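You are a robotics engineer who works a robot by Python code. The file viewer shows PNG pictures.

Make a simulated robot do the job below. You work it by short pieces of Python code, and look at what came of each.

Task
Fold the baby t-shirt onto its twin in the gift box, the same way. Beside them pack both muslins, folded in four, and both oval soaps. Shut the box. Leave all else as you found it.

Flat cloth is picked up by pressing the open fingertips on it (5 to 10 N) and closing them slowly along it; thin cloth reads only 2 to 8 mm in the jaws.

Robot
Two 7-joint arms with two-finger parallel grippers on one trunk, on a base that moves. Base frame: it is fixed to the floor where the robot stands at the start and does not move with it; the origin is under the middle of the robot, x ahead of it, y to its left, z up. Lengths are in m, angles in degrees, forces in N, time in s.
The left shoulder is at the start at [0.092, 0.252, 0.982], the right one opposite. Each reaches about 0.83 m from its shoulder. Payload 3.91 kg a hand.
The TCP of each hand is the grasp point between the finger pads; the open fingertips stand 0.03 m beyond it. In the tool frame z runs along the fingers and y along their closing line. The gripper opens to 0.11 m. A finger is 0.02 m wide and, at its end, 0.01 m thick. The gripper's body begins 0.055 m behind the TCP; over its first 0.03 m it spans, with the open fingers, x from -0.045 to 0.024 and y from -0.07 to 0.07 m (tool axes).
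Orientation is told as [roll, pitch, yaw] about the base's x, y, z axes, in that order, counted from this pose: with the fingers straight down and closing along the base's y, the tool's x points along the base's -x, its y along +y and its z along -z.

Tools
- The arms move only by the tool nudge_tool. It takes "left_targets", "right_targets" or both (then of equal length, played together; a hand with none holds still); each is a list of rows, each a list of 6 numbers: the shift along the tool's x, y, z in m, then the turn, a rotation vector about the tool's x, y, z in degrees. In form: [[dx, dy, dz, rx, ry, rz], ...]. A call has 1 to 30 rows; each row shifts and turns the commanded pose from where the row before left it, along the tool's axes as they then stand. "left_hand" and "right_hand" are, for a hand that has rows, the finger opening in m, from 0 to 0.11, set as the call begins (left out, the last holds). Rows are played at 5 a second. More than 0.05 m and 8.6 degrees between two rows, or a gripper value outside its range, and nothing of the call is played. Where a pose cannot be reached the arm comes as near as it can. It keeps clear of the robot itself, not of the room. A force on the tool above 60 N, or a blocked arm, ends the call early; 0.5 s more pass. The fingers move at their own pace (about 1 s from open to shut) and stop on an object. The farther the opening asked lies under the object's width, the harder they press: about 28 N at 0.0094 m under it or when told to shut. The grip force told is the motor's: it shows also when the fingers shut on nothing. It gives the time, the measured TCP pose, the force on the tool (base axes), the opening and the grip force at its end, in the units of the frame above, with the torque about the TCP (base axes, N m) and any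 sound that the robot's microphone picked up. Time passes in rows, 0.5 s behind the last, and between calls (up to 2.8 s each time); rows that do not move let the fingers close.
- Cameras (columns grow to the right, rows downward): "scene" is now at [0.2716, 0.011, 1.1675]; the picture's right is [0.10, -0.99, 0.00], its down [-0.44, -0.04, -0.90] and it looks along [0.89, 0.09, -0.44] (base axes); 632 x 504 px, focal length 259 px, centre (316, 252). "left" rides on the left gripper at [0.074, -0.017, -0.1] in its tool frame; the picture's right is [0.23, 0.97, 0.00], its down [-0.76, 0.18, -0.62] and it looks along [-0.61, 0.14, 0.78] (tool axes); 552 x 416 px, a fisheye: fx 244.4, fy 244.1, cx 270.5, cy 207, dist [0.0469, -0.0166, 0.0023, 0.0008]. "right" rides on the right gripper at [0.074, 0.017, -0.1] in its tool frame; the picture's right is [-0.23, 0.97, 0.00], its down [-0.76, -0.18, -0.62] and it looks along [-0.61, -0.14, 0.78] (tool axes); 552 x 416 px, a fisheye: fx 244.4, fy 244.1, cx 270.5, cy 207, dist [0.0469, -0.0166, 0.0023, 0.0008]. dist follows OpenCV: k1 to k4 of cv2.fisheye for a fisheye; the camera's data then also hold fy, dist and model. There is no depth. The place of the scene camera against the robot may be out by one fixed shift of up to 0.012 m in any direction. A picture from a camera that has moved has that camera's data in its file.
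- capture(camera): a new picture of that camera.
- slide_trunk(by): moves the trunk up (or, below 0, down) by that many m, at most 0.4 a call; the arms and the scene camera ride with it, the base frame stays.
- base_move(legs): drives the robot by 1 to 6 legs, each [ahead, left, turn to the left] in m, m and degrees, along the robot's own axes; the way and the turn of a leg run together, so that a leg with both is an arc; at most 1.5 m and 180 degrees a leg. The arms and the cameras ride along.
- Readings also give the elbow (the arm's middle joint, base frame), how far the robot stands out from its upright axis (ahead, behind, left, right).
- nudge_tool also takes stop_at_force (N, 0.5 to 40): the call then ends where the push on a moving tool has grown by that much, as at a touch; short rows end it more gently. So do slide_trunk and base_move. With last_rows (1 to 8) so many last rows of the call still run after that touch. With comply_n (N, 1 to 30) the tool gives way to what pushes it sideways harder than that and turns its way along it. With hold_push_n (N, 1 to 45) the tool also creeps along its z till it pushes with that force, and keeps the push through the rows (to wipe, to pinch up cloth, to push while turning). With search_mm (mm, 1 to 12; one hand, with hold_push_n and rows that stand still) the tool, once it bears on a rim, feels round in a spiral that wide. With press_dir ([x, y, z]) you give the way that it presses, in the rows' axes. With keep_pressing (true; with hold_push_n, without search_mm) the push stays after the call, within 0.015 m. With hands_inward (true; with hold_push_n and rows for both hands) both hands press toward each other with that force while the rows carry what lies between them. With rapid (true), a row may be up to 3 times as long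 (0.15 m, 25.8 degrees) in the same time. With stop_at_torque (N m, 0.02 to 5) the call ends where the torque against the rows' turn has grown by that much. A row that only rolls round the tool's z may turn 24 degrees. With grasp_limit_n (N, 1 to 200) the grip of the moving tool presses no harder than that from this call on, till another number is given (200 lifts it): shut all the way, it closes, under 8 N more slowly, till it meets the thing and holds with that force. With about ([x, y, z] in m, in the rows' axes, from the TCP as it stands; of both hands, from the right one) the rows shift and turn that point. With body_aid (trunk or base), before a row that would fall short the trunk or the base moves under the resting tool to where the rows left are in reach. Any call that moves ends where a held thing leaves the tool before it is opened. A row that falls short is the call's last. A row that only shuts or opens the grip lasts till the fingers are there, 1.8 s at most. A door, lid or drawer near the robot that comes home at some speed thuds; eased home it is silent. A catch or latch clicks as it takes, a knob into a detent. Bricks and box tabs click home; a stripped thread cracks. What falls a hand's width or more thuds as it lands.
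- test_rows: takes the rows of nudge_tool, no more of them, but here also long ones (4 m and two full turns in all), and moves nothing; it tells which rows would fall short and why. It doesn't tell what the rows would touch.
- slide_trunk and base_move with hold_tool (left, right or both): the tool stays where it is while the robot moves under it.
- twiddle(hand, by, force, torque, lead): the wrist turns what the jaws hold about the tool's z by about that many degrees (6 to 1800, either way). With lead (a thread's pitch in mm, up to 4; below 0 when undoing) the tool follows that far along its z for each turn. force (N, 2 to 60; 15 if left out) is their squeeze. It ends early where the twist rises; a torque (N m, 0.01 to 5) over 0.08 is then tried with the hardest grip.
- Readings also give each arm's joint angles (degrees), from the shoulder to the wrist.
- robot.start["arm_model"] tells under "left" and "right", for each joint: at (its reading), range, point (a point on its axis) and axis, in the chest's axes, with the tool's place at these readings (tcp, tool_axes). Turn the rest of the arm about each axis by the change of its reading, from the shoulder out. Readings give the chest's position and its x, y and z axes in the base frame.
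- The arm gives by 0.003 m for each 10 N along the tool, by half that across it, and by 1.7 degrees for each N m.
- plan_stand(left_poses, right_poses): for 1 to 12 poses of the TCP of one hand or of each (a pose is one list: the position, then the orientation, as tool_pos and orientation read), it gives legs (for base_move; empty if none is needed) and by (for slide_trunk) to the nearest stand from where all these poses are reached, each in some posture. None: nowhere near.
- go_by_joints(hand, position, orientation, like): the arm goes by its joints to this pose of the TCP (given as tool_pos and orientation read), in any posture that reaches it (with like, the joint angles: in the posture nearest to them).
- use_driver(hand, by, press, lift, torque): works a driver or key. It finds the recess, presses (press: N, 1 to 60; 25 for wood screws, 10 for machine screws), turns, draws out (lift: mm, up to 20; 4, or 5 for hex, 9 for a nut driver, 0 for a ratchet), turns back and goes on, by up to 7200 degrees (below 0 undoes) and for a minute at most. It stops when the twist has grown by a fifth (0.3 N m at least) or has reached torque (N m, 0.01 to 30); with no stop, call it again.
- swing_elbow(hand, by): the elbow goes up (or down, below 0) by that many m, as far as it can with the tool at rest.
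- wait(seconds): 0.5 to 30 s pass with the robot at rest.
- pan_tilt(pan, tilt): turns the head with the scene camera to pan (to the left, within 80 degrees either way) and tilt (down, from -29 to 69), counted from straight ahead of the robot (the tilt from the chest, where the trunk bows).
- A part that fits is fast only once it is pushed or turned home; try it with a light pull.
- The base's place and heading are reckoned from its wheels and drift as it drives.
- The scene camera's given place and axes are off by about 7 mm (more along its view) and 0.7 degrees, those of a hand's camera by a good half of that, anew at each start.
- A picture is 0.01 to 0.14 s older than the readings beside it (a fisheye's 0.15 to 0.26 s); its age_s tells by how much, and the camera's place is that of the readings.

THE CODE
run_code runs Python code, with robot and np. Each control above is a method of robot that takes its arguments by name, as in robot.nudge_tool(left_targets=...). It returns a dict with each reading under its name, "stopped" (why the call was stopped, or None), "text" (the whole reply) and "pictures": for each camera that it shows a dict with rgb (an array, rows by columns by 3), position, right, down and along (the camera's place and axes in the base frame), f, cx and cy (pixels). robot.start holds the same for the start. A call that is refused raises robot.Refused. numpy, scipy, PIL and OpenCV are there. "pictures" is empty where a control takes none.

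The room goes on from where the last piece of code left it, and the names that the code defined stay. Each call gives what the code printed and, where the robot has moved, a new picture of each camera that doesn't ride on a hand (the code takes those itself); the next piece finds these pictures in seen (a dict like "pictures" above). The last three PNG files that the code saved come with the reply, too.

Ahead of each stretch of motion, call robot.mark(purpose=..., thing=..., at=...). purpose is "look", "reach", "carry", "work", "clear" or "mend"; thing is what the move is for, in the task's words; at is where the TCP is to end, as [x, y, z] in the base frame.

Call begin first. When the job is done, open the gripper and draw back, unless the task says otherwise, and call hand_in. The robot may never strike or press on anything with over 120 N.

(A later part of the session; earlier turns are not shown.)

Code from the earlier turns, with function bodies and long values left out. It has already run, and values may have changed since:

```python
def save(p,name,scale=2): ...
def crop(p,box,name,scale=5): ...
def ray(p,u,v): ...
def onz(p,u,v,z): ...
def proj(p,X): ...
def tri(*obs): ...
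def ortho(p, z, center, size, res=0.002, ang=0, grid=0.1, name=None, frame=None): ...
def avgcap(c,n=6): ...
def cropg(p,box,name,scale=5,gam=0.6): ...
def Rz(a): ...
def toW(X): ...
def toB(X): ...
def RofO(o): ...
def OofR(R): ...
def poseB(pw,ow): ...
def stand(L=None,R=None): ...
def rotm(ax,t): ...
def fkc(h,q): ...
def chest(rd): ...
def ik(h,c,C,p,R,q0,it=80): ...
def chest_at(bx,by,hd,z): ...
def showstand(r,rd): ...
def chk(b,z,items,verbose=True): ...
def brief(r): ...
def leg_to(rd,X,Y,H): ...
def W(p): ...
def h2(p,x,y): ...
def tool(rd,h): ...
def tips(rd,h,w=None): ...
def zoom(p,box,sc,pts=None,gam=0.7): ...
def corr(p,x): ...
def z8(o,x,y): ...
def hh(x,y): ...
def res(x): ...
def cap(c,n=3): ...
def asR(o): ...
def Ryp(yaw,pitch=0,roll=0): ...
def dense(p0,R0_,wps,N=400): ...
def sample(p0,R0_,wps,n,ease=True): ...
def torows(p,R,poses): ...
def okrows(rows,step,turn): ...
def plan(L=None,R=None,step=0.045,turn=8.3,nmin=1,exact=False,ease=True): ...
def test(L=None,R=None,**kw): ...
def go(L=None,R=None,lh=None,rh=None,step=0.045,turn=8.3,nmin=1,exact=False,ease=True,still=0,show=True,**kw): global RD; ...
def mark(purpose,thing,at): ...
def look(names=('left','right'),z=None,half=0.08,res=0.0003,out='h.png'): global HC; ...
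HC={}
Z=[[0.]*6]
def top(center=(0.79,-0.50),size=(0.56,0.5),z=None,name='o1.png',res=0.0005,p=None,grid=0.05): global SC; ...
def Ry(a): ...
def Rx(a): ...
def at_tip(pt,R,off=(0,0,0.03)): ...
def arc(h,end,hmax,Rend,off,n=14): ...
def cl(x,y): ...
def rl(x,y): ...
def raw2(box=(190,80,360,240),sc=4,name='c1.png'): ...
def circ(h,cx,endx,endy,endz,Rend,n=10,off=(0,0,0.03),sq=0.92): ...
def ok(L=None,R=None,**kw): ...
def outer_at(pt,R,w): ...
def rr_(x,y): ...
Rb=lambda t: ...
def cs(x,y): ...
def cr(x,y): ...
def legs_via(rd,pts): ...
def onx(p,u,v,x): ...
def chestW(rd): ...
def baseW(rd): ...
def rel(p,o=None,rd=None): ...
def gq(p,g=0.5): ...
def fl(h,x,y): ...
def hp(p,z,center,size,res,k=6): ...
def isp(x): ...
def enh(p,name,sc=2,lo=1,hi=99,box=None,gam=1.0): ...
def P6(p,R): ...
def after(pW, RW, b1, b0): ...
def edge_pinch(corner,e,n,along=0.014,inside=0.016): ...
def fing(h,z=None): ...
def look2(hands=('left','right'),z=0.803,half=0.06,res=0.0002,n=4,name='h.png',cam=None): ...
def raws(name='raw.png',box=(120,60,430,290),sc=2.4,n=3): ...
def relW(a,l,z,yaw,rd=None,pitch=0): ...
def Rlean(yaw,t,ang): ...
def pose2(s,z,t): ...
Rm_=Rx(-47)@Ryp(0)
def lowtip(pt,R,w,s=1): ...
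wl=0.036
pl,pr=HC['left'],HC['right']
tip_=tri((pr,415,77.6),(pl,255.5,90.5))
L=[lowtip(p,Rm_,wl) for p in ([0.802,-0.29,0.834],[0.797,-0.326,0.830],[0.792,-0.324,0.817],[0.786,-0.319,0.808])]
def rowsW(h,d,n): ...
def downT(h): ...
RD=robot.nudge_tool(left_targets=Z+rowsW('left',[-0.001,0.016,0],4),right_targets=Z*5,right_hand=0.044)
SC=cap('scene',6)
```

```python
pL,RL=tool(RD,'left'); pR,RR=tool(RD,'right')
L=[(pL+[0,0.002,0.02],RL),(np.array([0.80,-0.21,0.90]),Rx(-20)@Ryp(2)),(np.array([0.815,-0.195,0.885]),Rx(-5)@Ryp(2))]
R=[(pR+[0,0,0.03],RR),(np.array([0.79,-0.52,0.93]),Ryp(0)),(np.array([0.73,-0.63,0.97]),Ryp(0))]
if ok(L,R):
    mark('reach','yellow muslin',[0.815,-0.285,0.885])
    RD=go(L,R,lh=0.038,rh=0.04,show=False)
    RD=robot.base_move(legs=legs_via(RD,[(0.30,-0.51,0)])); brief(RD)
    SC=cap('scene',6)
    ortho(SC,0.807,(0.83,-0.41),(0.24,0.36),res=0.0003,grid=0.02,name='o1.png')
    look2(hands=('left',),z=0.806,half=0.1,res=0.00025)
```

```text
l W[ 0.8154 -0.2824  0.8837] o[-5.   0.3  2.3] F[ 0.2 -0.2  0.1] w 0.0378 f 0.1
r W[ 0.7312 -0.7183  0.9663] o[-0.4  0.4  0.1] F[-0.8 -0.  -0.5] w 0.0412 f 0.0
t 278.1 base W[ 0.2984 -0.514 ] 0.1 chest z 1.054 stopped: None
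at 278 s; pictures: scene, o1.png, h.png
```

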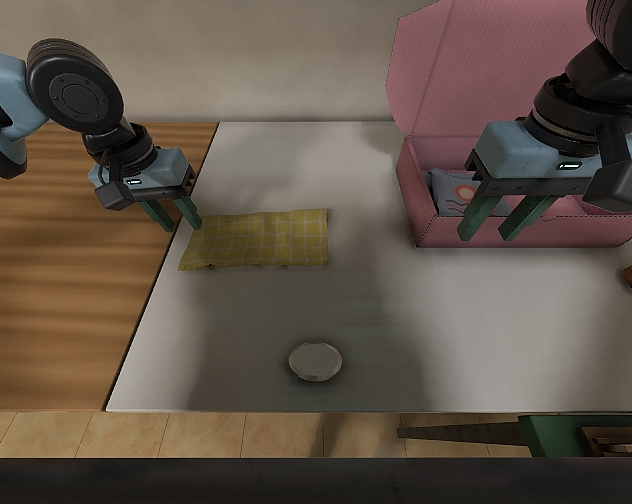

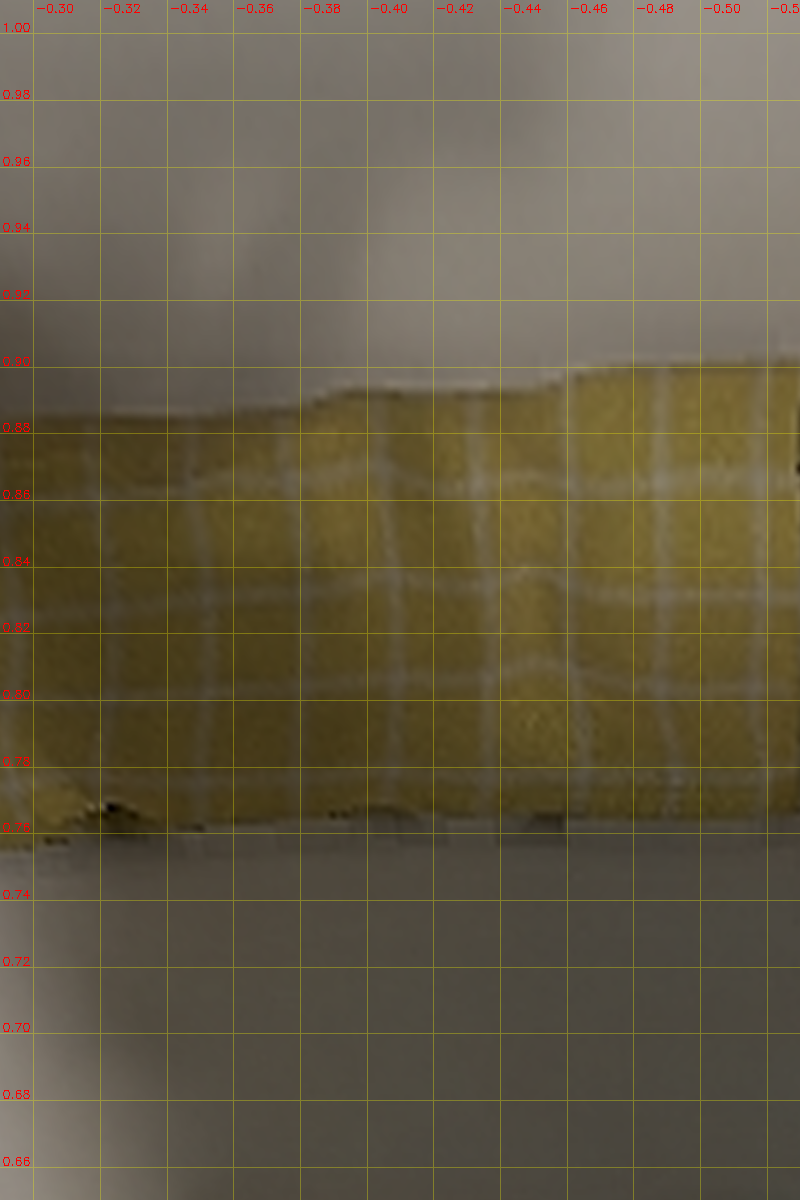

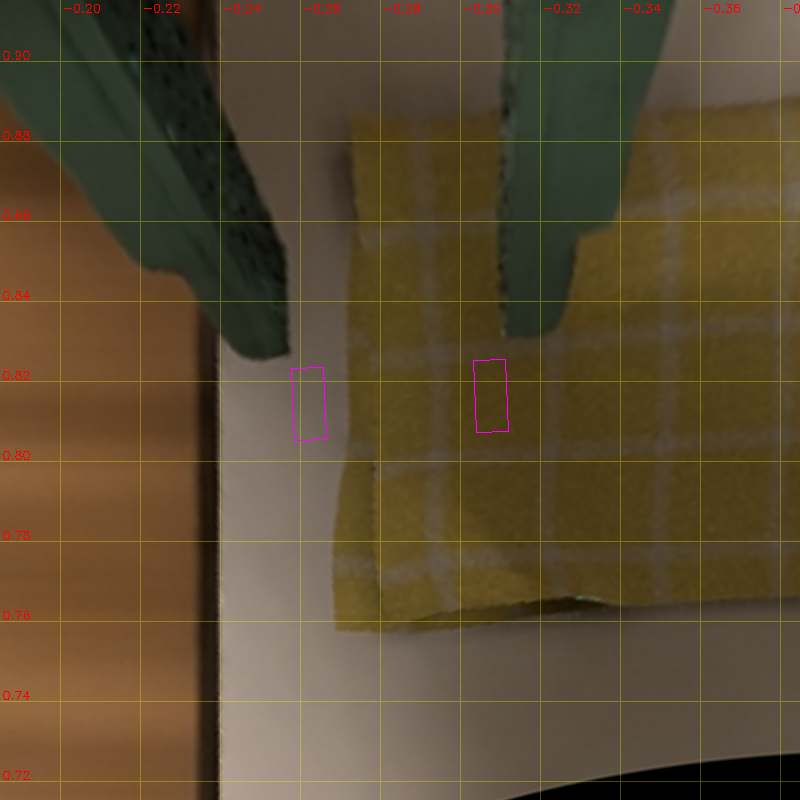

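```python
Rp=Rx(-4)@Ryp(1.5)
L=[at_tip(np.array([0.817,-0.2895,0.813]),Rp)]
mark('reach','yellow muslin',L[0][0])
RD=go(L,None,lh=0.036,nmin=2,show=False)
RD=robot.nudge_tool(left_targets=Z*5,hold_push_n=8); brief(RD)
look2(hands=('left',),z=0.805,half=0.06,res=0.0002,name='c1.png')
RD=robot.nudge_tool(left_targets=[[0,-0.0016,0,0,0,0]]*6+Z*3,left_hand=0,grasp_limit_n=10,hold_push_n=8); brief(RD)
SC=cap('scene',6); HC['left']=cap('left',6)
enh(SC,'c2.png',sc=7,box=(150,190,350,285)); enh(HC['left'],'l.png',sc=3.5,box=(60,20,440,270))
```

```text
l W[ 0.8167 -0.2879  0.836 ] o[-3.9 -0.2  1.6] F[-0.6  1.6  8.8] w 0.0352 f 0.1
r W[ 0.7306 -0.7185  0.9666] o[-0.4  0.3  0.1] F[-0.7  0.2 -0.1] w 0.0412 f 0.1
t 280.0 base W[ 0.2983 -0.5142] 0.1 chest z 1.054 stopped: None
left joints allow a turn about the tool's z of: [230.0, -110.0]
l W[ 0.8172 -0.2974  0.8352] o[-4.  -0.1  1.3] F[0.8 1.8 7.7] w 0.0008 f 3.9
r W[ 0.7306 -0.7183  0.9667] o[-0.4  0.3  0.1] F[-0.6  0.3 -0.1] w 0.0412 f 0.0
t 282.3 base W[ 0.2983 -0.5142] 0.1 chest z 1.054 stopped: None
left joints allow a turn about the tool's z of: [230.0, -110.0]
at 282 s; pictures: scene, c1.png, c2.png, l.png
```

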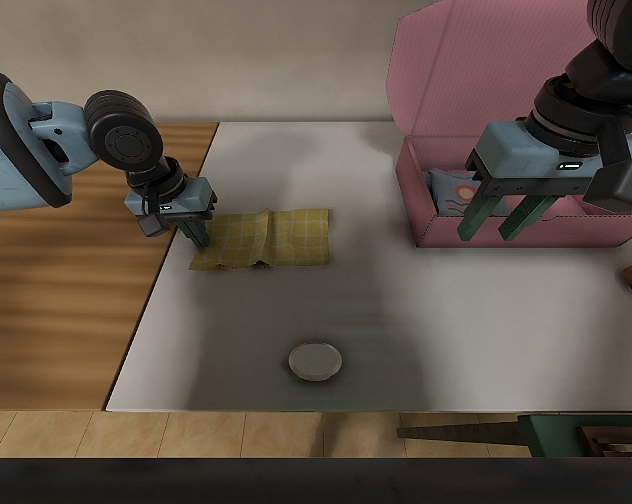

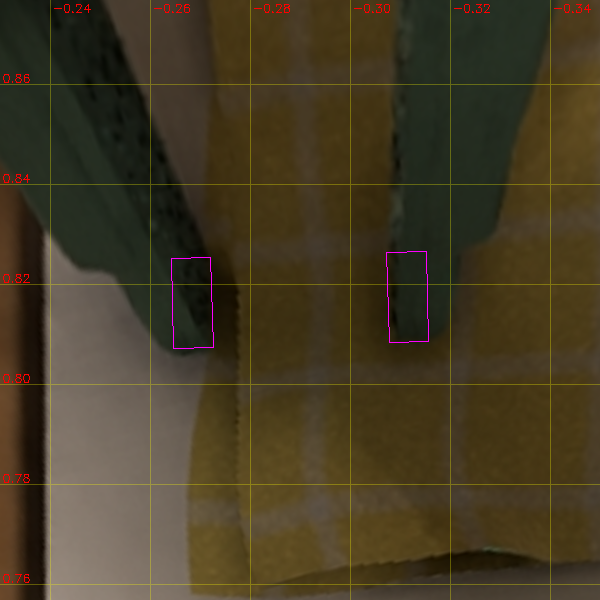

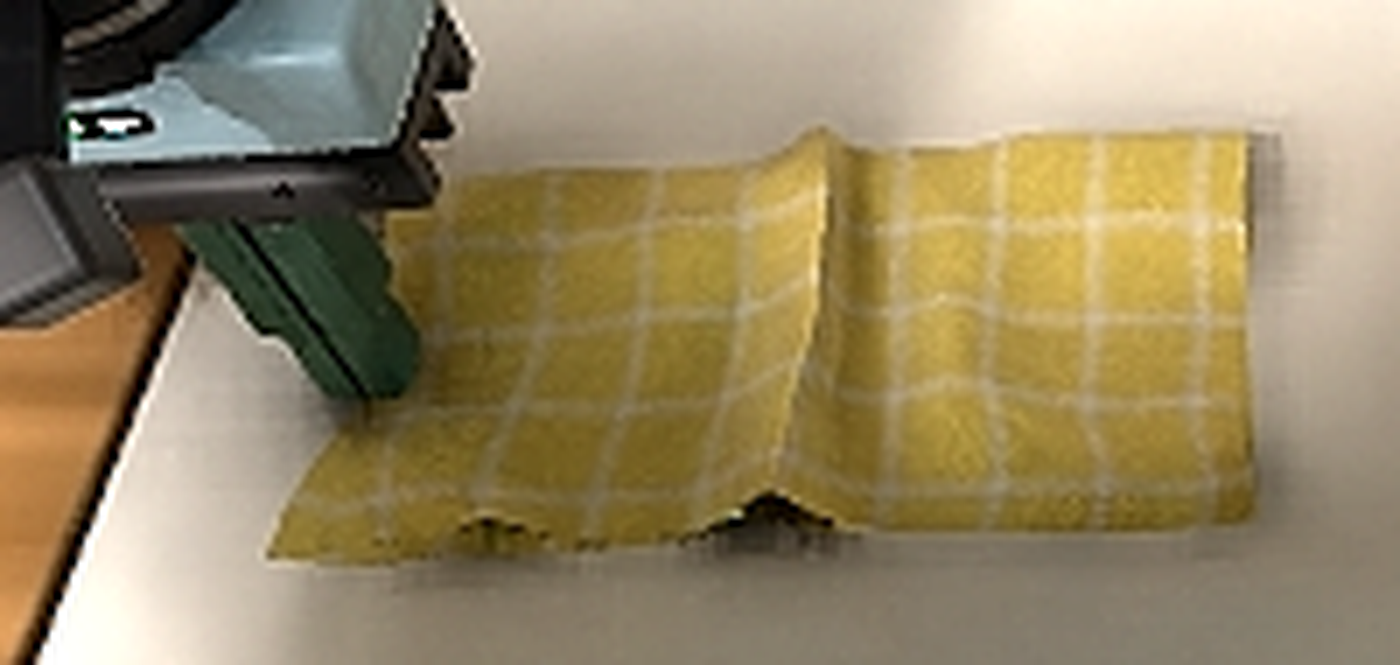

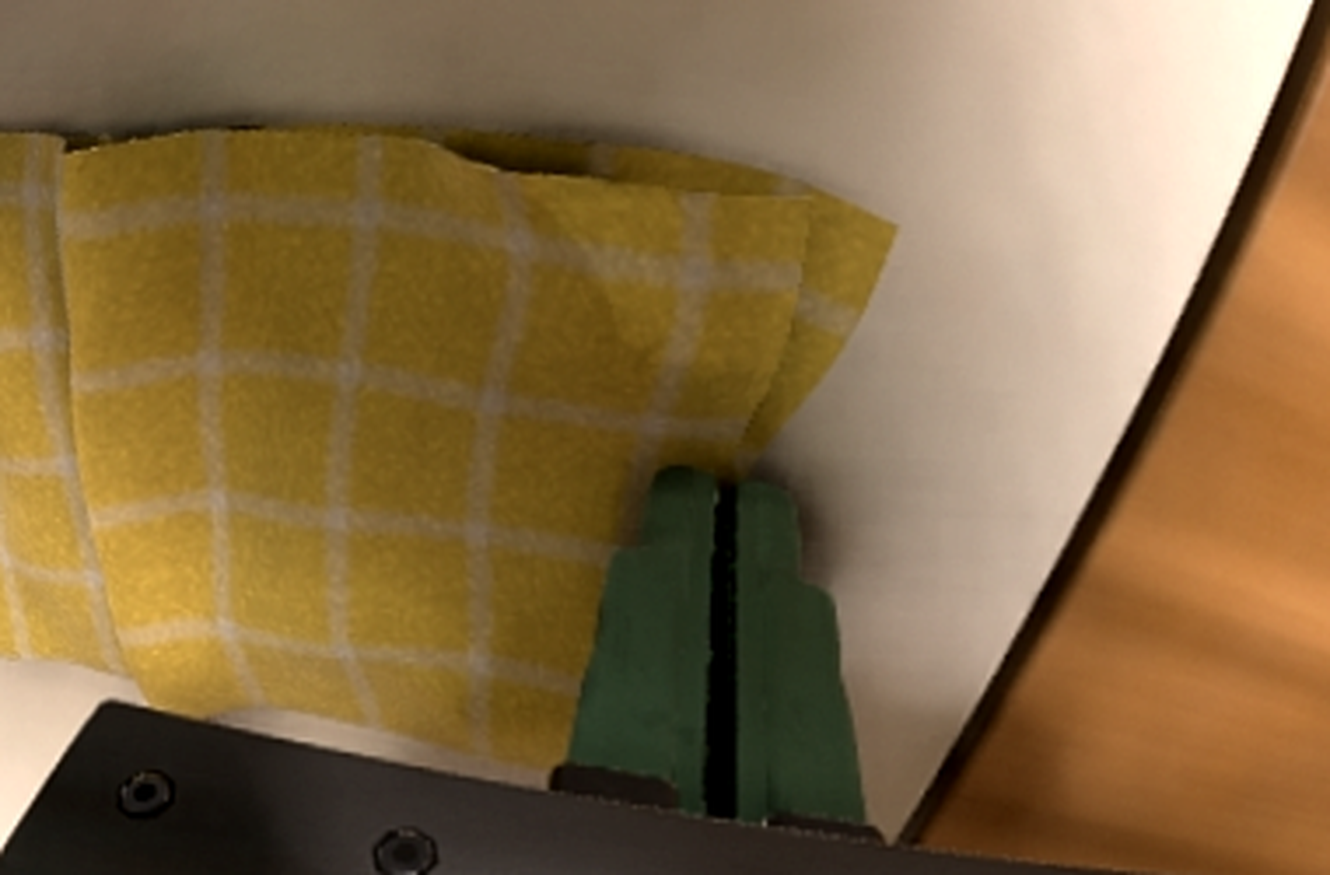

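```python
pl=HC['left']
print('near apex',tri((pl,60+62/3.5,20+152/3.5),(SC,150+772/7,190+492/7)))
print('far apex',onz(SC,150+822/7,190+127/7,0.823))
print('mid apex',onz(SC,150+812/7,190+320/7,0.823))
print('right end',onz(SC,150+1253/7,190+520/7,0.806),onz(SC,150+1247/7,190+132/7,0.809))
print('left end',onz(SC,150+268/7,190+556/7,0.805))
L=[(np.array([0.815,-0.295,0.86]),Rx(-4)@Ryp(1)),(np.array([0.76,-0.20,0.95]),Ryp(-10))]
for yaw,pit,roll in ((3,0,0),(3,-10,0),(3,0,8)):
    R=[(np.array([0.80,-0.50,0.92]),Ryp(2)),(np.array([0.825,-0.408,0.87]),Rx(roll)@Ryp(yaw,pit)),(np.array([0.825,-0.408,0.835]),Rx(roll)@Ryp(yaw,pit))]
    print(yaw,pit,roll,ok(L,R))
```

```text
near apex (array([ 0.7672, -0.4154,  0.8206]), [0.0009, 0.0009])
far apex [ 0.8867 -0.4149  0.823 ]
mid apex [ 0.8177 -0.4197  0.823 ]
right end [ 0.7668 -0.533   0.806 ] [ 0.8977 -0.5349  0.809 ]
left end [ 0.7579 -0.2881  0.805 ]
3 0 0 True
3 -10 0 True
3 0 8 True
at 282 s; pictures: scene
```

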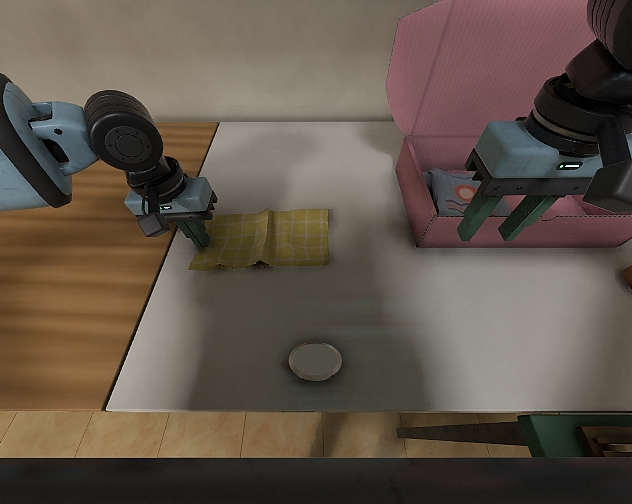

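```python
pL,RL=tool(RD,'left')
L=[(pL+[0,0.001,0.012],RL),(np.array([0.81,-0.27,0.89]),Ryp(0)),(np.array([0.74,-0.17,0.96]),Ryp(-10))]
R=[(np.array([0.76,-0.62,0.95]),Ryp(0)),(np.array([0.81,-0.48,0.90]),Ryp(1)),(np.array([0.823,-0.417,0.868]),Ryp(0.5))]
if ok(L,R):
    mark('reach','yellow muslin',[0.823,-0.417,0.836])
    RD=go(L,R,lh=0.008,rh=0.05)
    look2(hands=('right',),z=0.808,half=0.14,res=0.0003)
    SC=cap('scene',6);enh(SC,'c2.png',sc=7,box=(150,190,350,285))
```

```text
l W[ 0.7399 -0.1699  0.9571] o[-0.3 -0.1 -9.6] F[ 0.6 -0.4  0.1] w 0.0078 f 0.1
r W[ 0.8238 -0.4163  0.8677] o[-0.3  0.1  0.7] F[-0.4  0.6  0. ] w 0.0503 f 0.0
t 284.9 base W[ 0.2983 -0.5142] 0.1 chest z 1.054 stopped: None
left joints allow a turn about the tool's z of: [210.0, -130.0]
right joints allow a turn about the tool's z of: [100.0, -240.0]
at 285 s; pictures: scene, h.png, c2.png
```

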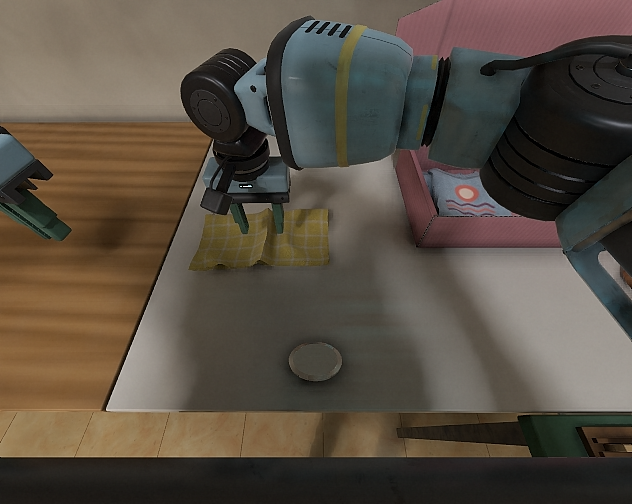

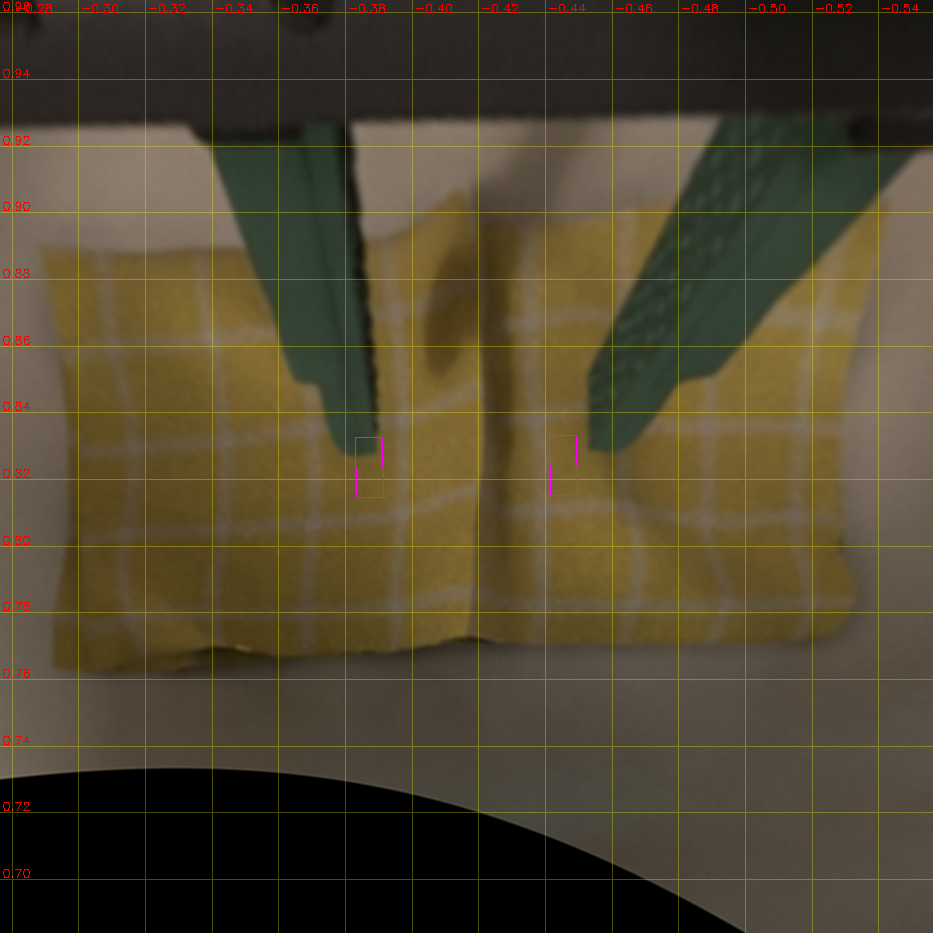

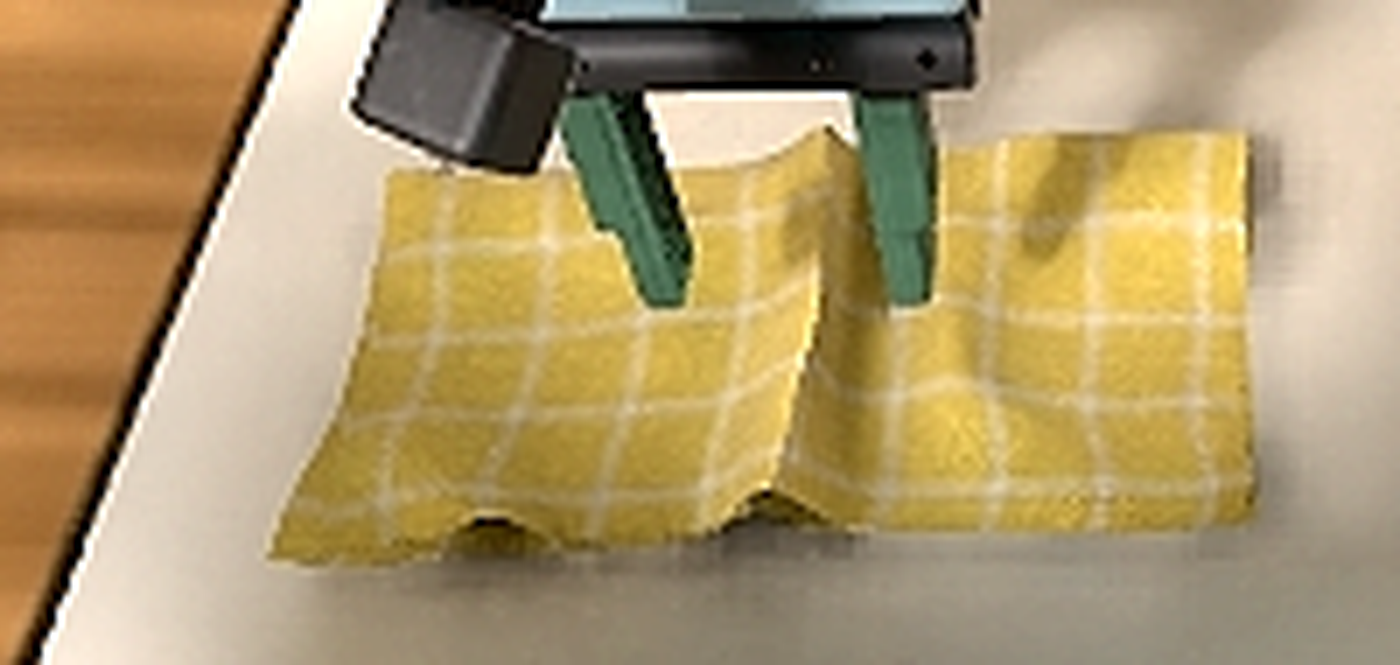

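```python
RD=go(None,[(np.array([0.825,-0.4175,0.8365]),Ryp(0.5))],nmin=3,rh=0.046,show=False)
RD=robot.nudge_tool(right_targets=Z*2,hold_push_n=3); brief(RD)
RD=robot.nudge_tool(right_targets=Z*7,right_hand=0,grasp_limit_n=15); brief(RD)
SC=cap('scene',4); HC['right']=cap('right',4)
enh(SC,'c1.png',sc=7,box=(150,190,350,285)); save(HC['right'],'r.png')
```

```text
l W[ 0.7397 -0.1703  0.9564] o[-0.3  0.  -9.6] F[ 0.2 -0.   0. ] w 0.0078 f 0.0
r W[ 0.8242 -0.4181  0.834 ] o[0.2 0.  0.1] F[-0.5  0.3 -0.1] w 0.0443 f 0.0
t 286.8 base W[ 0.2983 -0.5142] 0.1 chest z 1.054 stopped: None
right joints allow a turn about the tool's z of: [100.0, -240.0]
l W[ 0.7396 -0.1703  0.9565] o[-0.3  0.  -9.6] F[ 0.2 -0.1  0. ] w 0.0078 f 0.1
r W[ 0.8244 -0.4177  0.8345] o[ 0.3 -0.2  0.1] F[-0.5  0.2  2.6] w 0.0027 f 14.6
t 290.0 base W[ 0.2983 -0.5142] 0.1 chest z 1.054 stopped: None
right joints allow a turn about the tool's z of: [100.0, -240.0]
at 290 s; pictures: scene, c1.png, r.png
```

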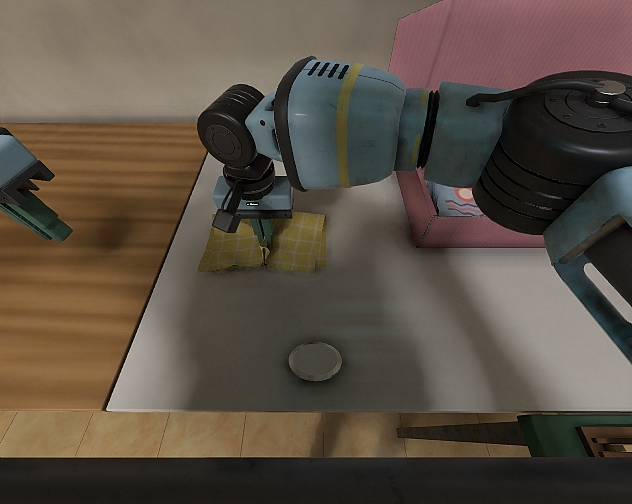

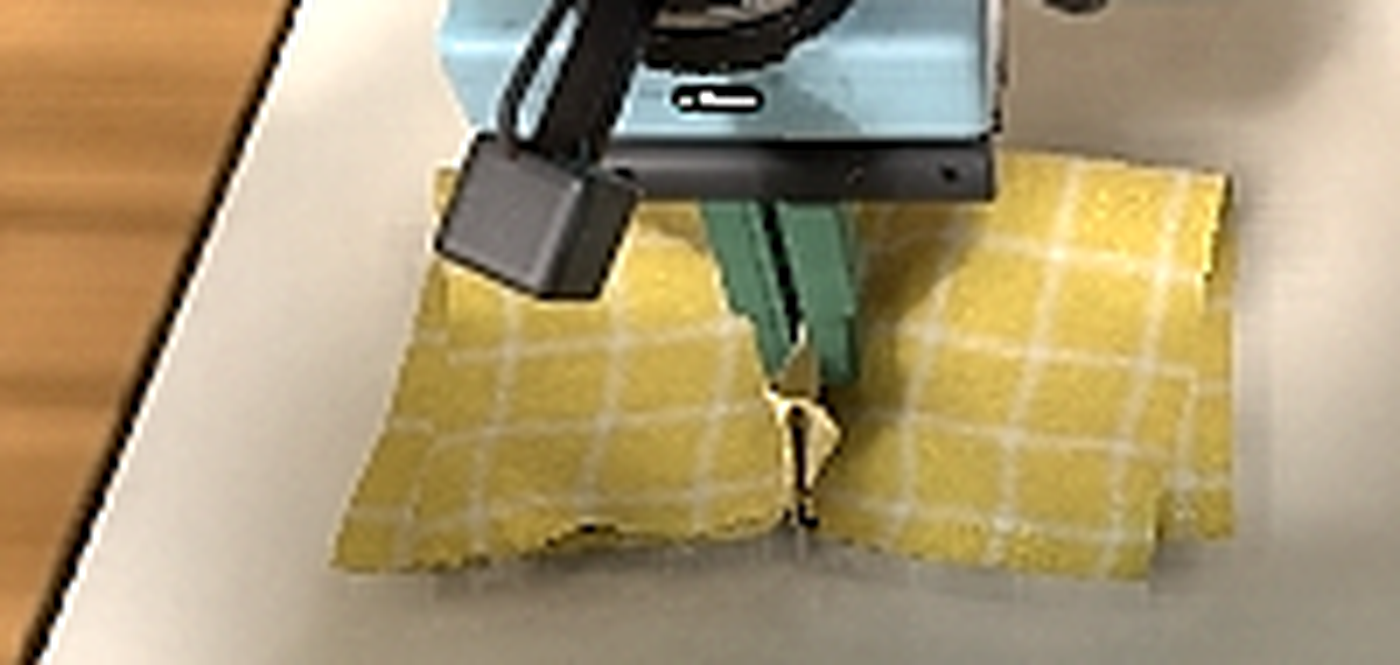

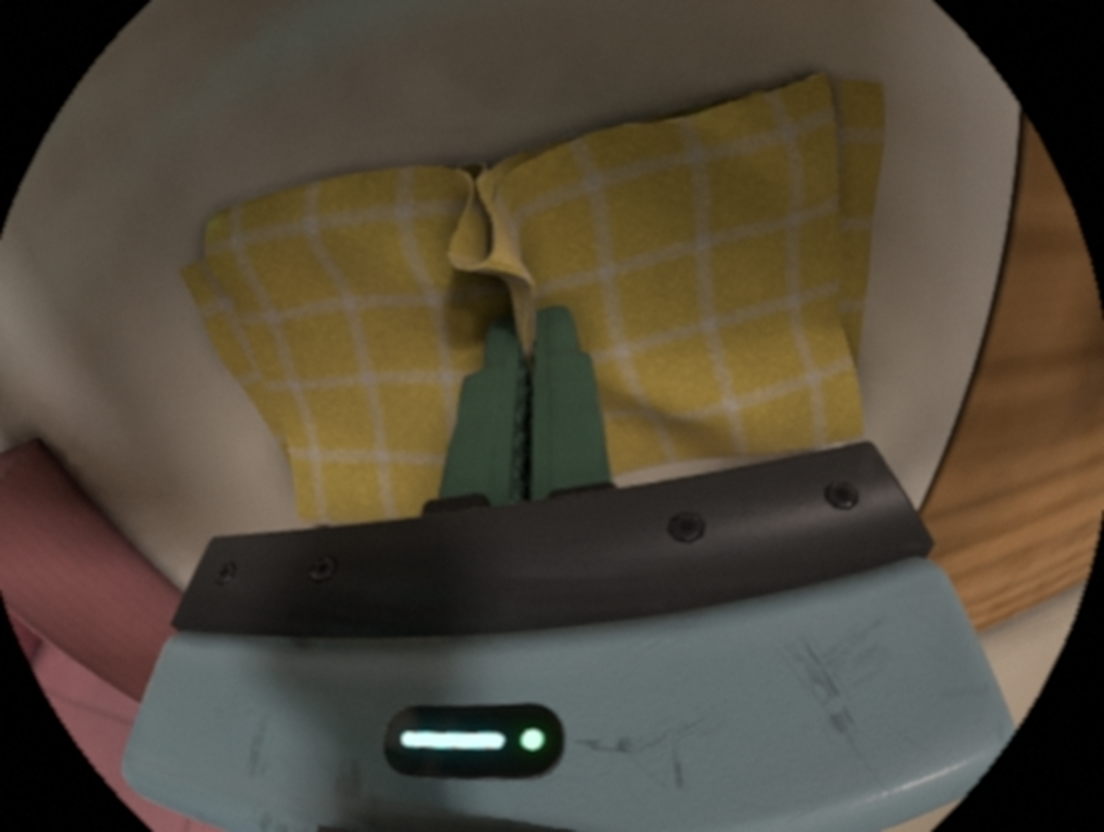

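```python
mark('work','yellow muslin',[0.825,-0.418,0.885])
RD=go(None,[(np.array([0.825,-0.418,0.885]),Ryp(0.5))],step=0.015,rh=0,grasp_limit_n=25)
SC=cap('scene',4); HC['right']=cap('right',4); HC['left']=cap('left',4)
enh(SC,'c1.png',sc=7,box=(150,180,350,285)); save(HC['right'],'r.png'); save(HC['left'],'l.png')
```

```text
l W[ 0.7397 -0.1703  0.9564] o[-0.3  0.  -9.6] F[ 0.1  0.1 -0.1] w 0.0078 f 0.1
r W[ 0.8249 -0.4182  0.884 ] o[0.3 0.3 0.5] F[-0.5  0.2 -0.3] w 0.0025 f 27.9
t 291.4 base W[ 0.2983 -0.5142] 0.1 chest z 1.054 stopped: None
right joints allow a turn about the tool's z of: [100.0, -240.0]
at 291 s; pictures: scene, c1.png, r.png, l.png
```

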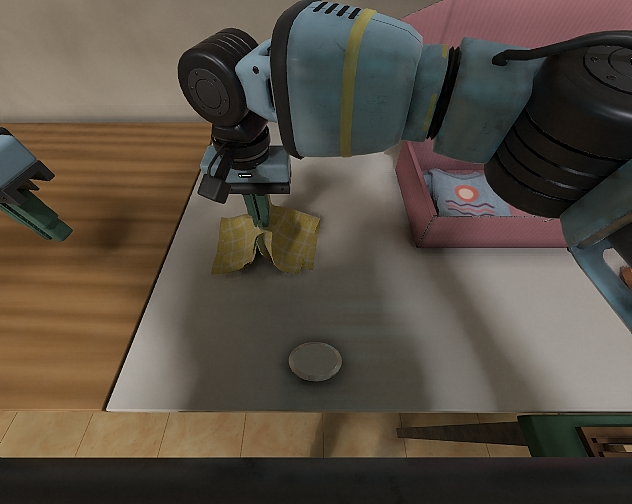

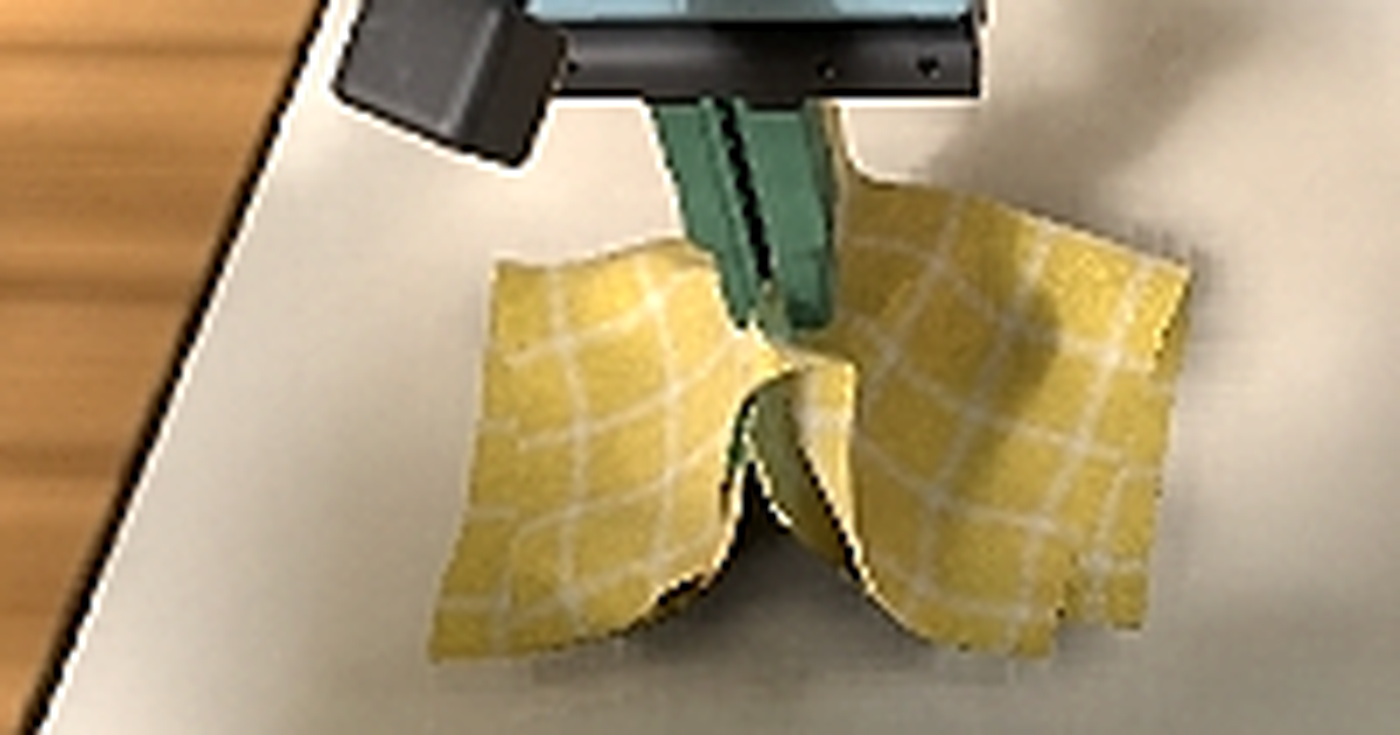

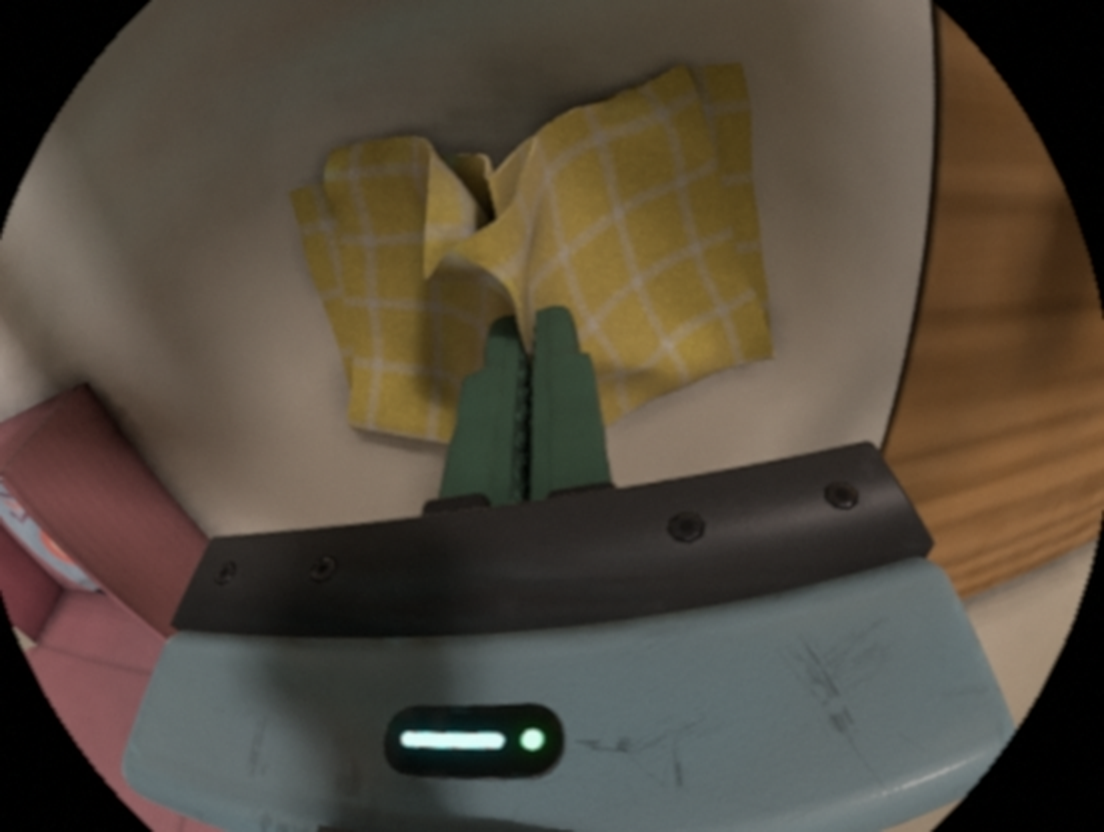

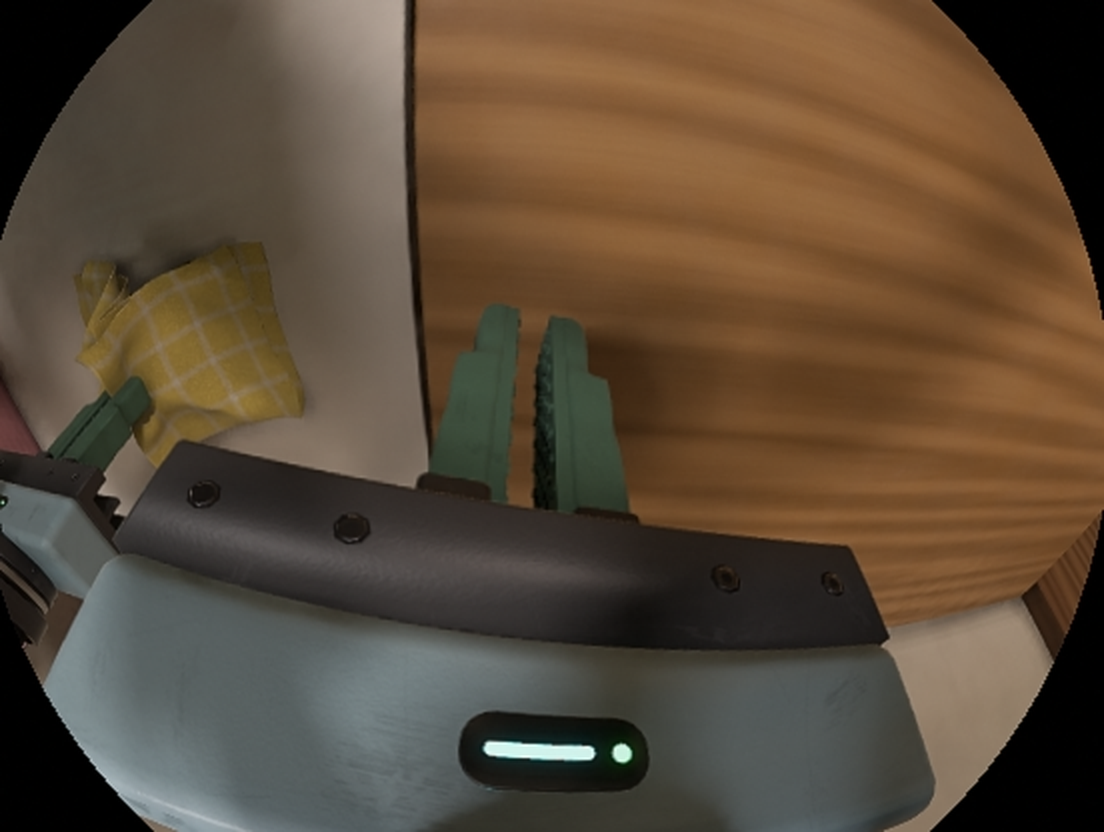

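```python
R=[(np.array([0.825,-0.425,0.95]),Ryp(0.5)),(np.array([0.82,-0.47,1.01]),Ryp(0)),(np.array([0.815,-0.55,1.045]),Ryp(0))]
if ok(None,R):
    mark('carry','yellow muslin',[0.815,-0.55,1.045])
    RD=go(None,R,step=0.02)
    SC=cap('scene',4); HC['right']=cap('right',4); HC['left']=cap('left',4)
    save(SC,'s.png'); save(HC['right'],'r.png'); save(HC['left'],'l.png')
```

```text
l W[ 0.7397 -0.1702  0.9563] o[-0.3  0.1 -9.6] F[ 0.  -0.1 -0.1] w 0.0078 f 0.0
r W[ 0.8152 -0.5492  1.0463] o[-0.2 -0.1  0.4] F[-0.4  0.  -0.8] w 0.0025 f 28.6
t 295.1 base W[ 0.2983 -0.5142] 0.1 chest z 1.055 stopped: None
right joints allow a turn about the tool's z of: [110.0, -240.0]
at 297 s; pictures: scene, s.png, r.png, l.png
```

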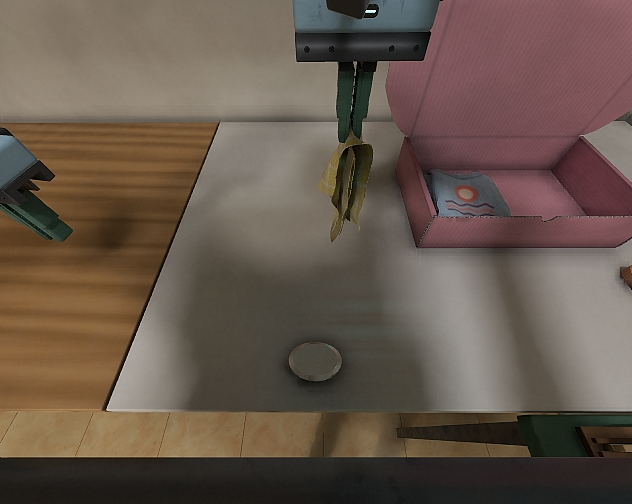

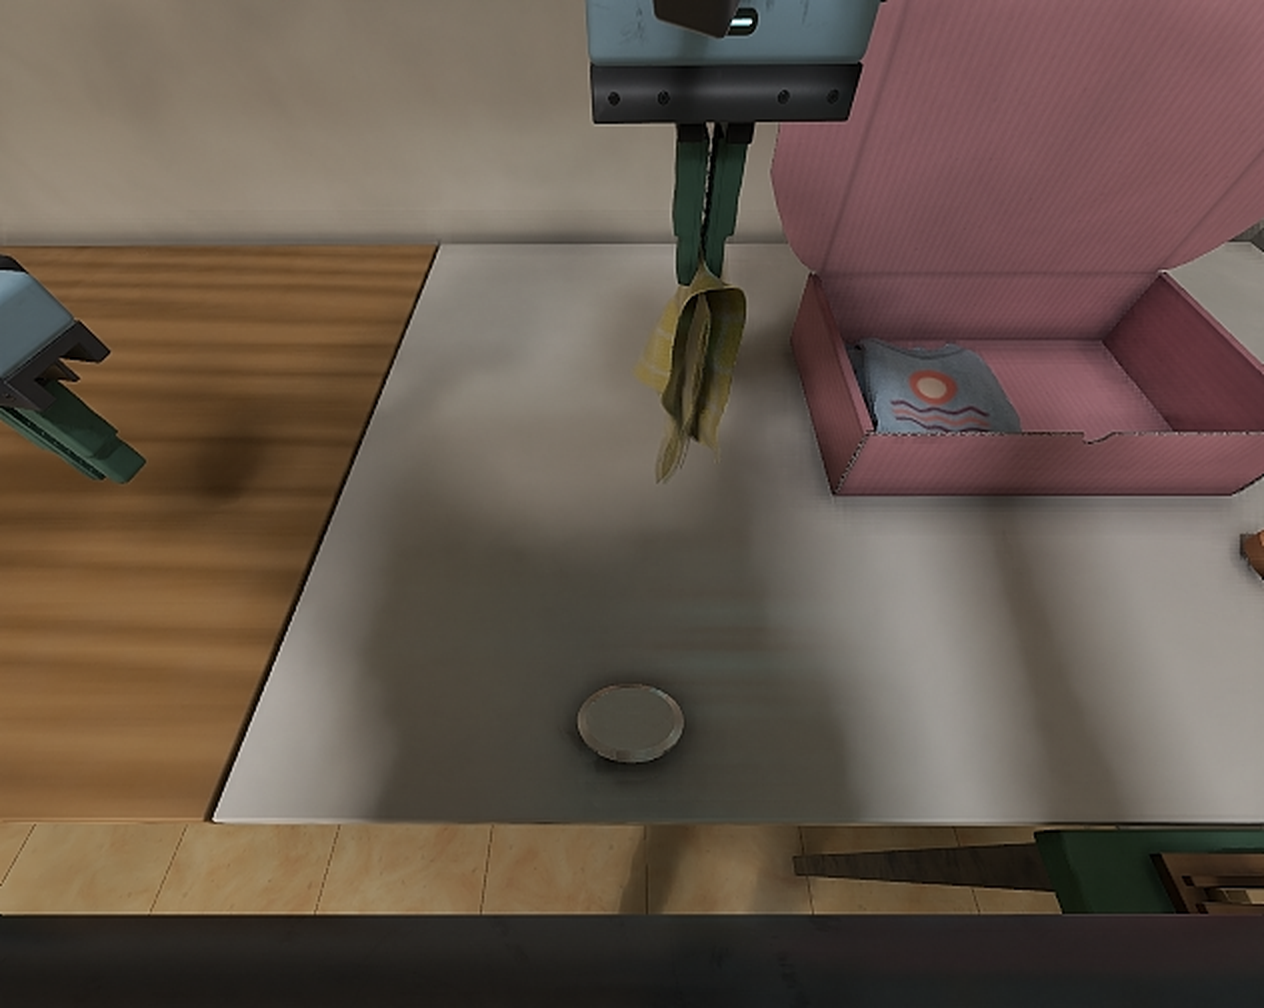

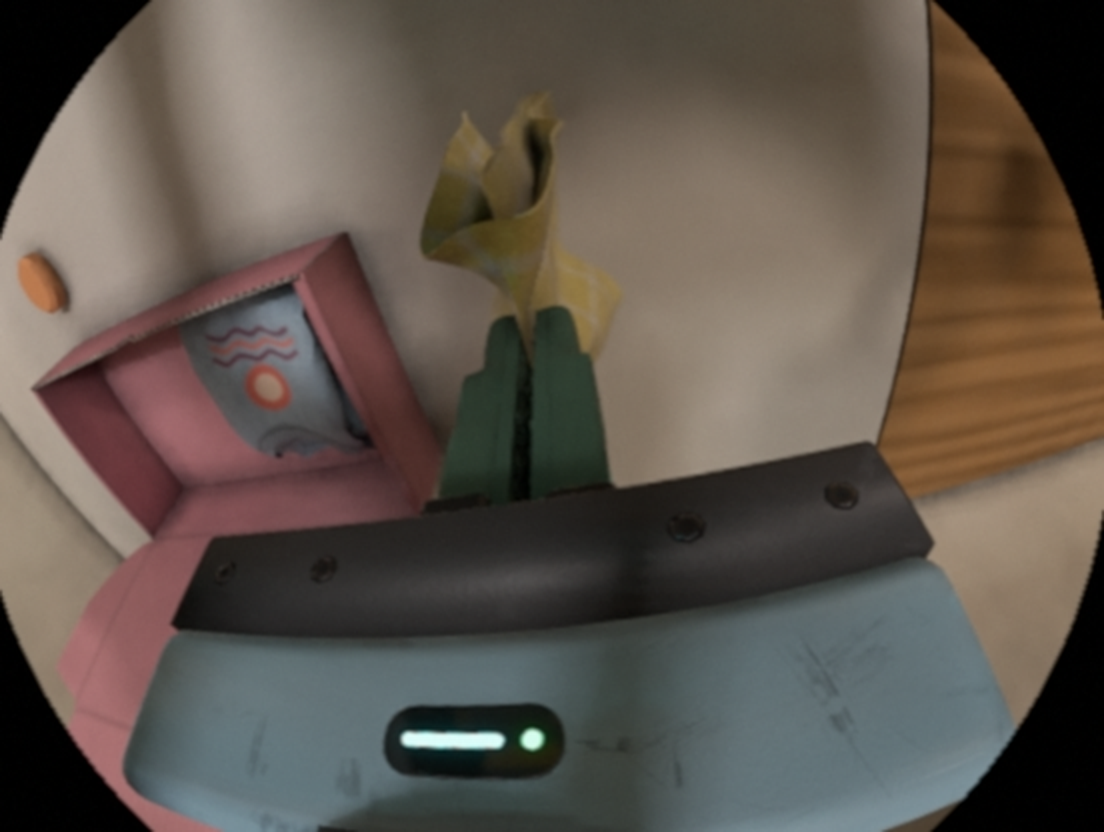

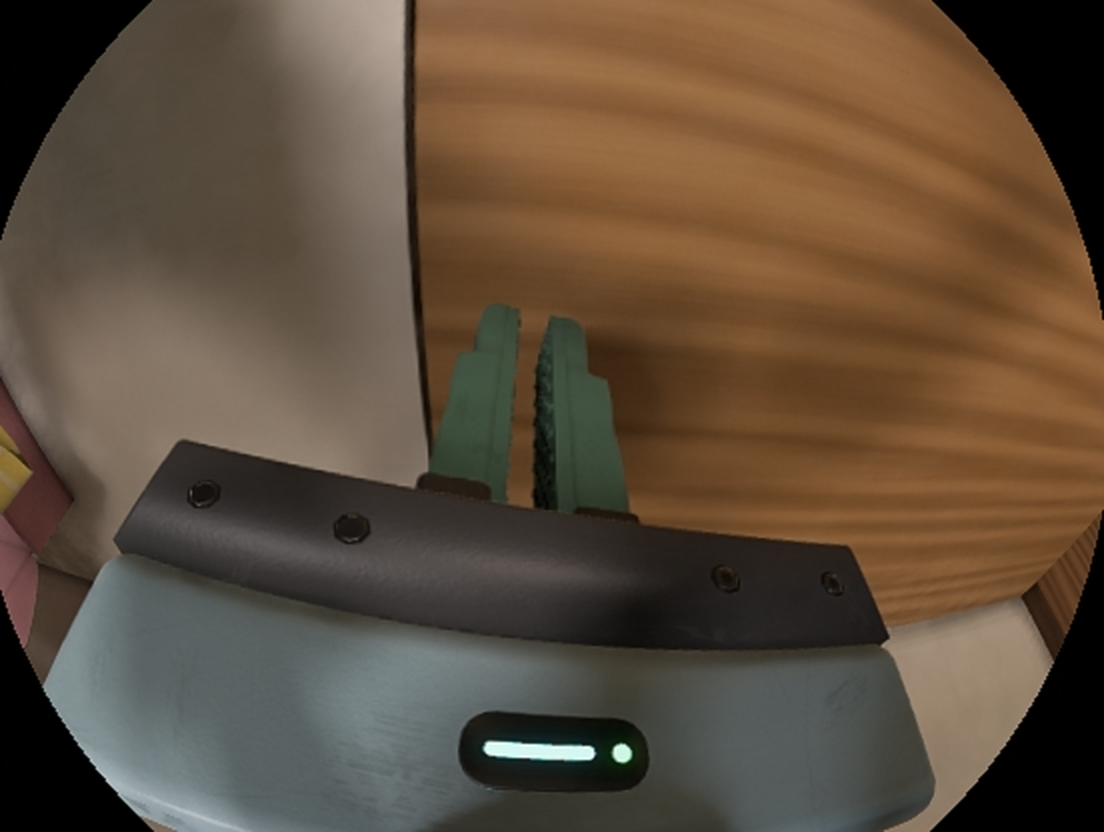

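```python
pr=HC['right']
print('near corners',tri((pr,*hh(543,92)),(SC,*hh(663,483))),tri((pr,*hh(464,112)),(SC,*hh(717,461))))
print('far corner',tri((pr,*hh(622,296)),(SC,*hh(638,372))))
print('floor BR',onz(SC,*hh(1104,340),0.806),'top BR',onz(SC,*hh(1164,273),0.886),'top FL',onz(SC,*hh(868,433),0.886),'top BL',onz(SC,*hh(812,274),0.886))
print('top FR (hand)',onz(pr,*hh(34,388),0.886),'top FL',onz(pr,*hh(298,280),0.886))
print('floor right edge',onz(SC,*hh(1168,430),0.806),'shirt right',onz(SC,*hh(1020,425),0.83),onz(SC,*hh(975,352),0.84))
def Rl(t,pit=-6): return Rx(-t)@Ryp(0,pit)
tp=[(0.81,-0.75,1.03,0,0),(0.81,-1.02,1.03,0,0),(0.85,-1.12,0.99,0,-3),(0.92,-1.13,0.962,0,-6),(0.945,-1.085,0.958,0,-6),(0.945,-1.025,0.93,4,-6),(0.945,-0.972,0.872,9,-6)]
R=[at_tip(np.array(t[:3]),Rl(t[3],t[4])) for t in tp]
R2=R+[at_tip(np.array([0.945,-0.913,0.815]),Rl(15))]
print(ok(None,R2))
```

```text
near corners (array([ 0.7493, -0.5327,  0.8967]), [0.0002, 0.0002]) (array([ 0.7492, -0.5676,  0.9212]), [0.0002, 0.0002])
far corner (array([ 0.8614, -0.5142,  0.9019]), [0.0011, 0.0011])
floor BR [ 1.0232 -1.055   0.806 ] top BR [ 1.0273 -1.0598  0.886 ] top FL [ 0.8065 -0.6973  0.886 ] top BL [ 1.029  -0.6971  0.886 ]
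top FR (hand) [ 0.81  -1.052  0.886] top FL [ 0.8129 -0.6982  0.886 ]
floor right edge [ 0.8824 -1.0457  0.806 ] shirt right [ 0.8674 -0.8773  0.83  ] [ 0.961  -0.8647  0.84  ]
right hand would fall short: row 20 (row 20: the arm is stretched; short by 0.013 m and 0.0 degrees; another posture of the arm reaches the last pose; with body_aid the robot looks for a place from which the rows are in reach)
False
at 297 s; pictures: scene
```

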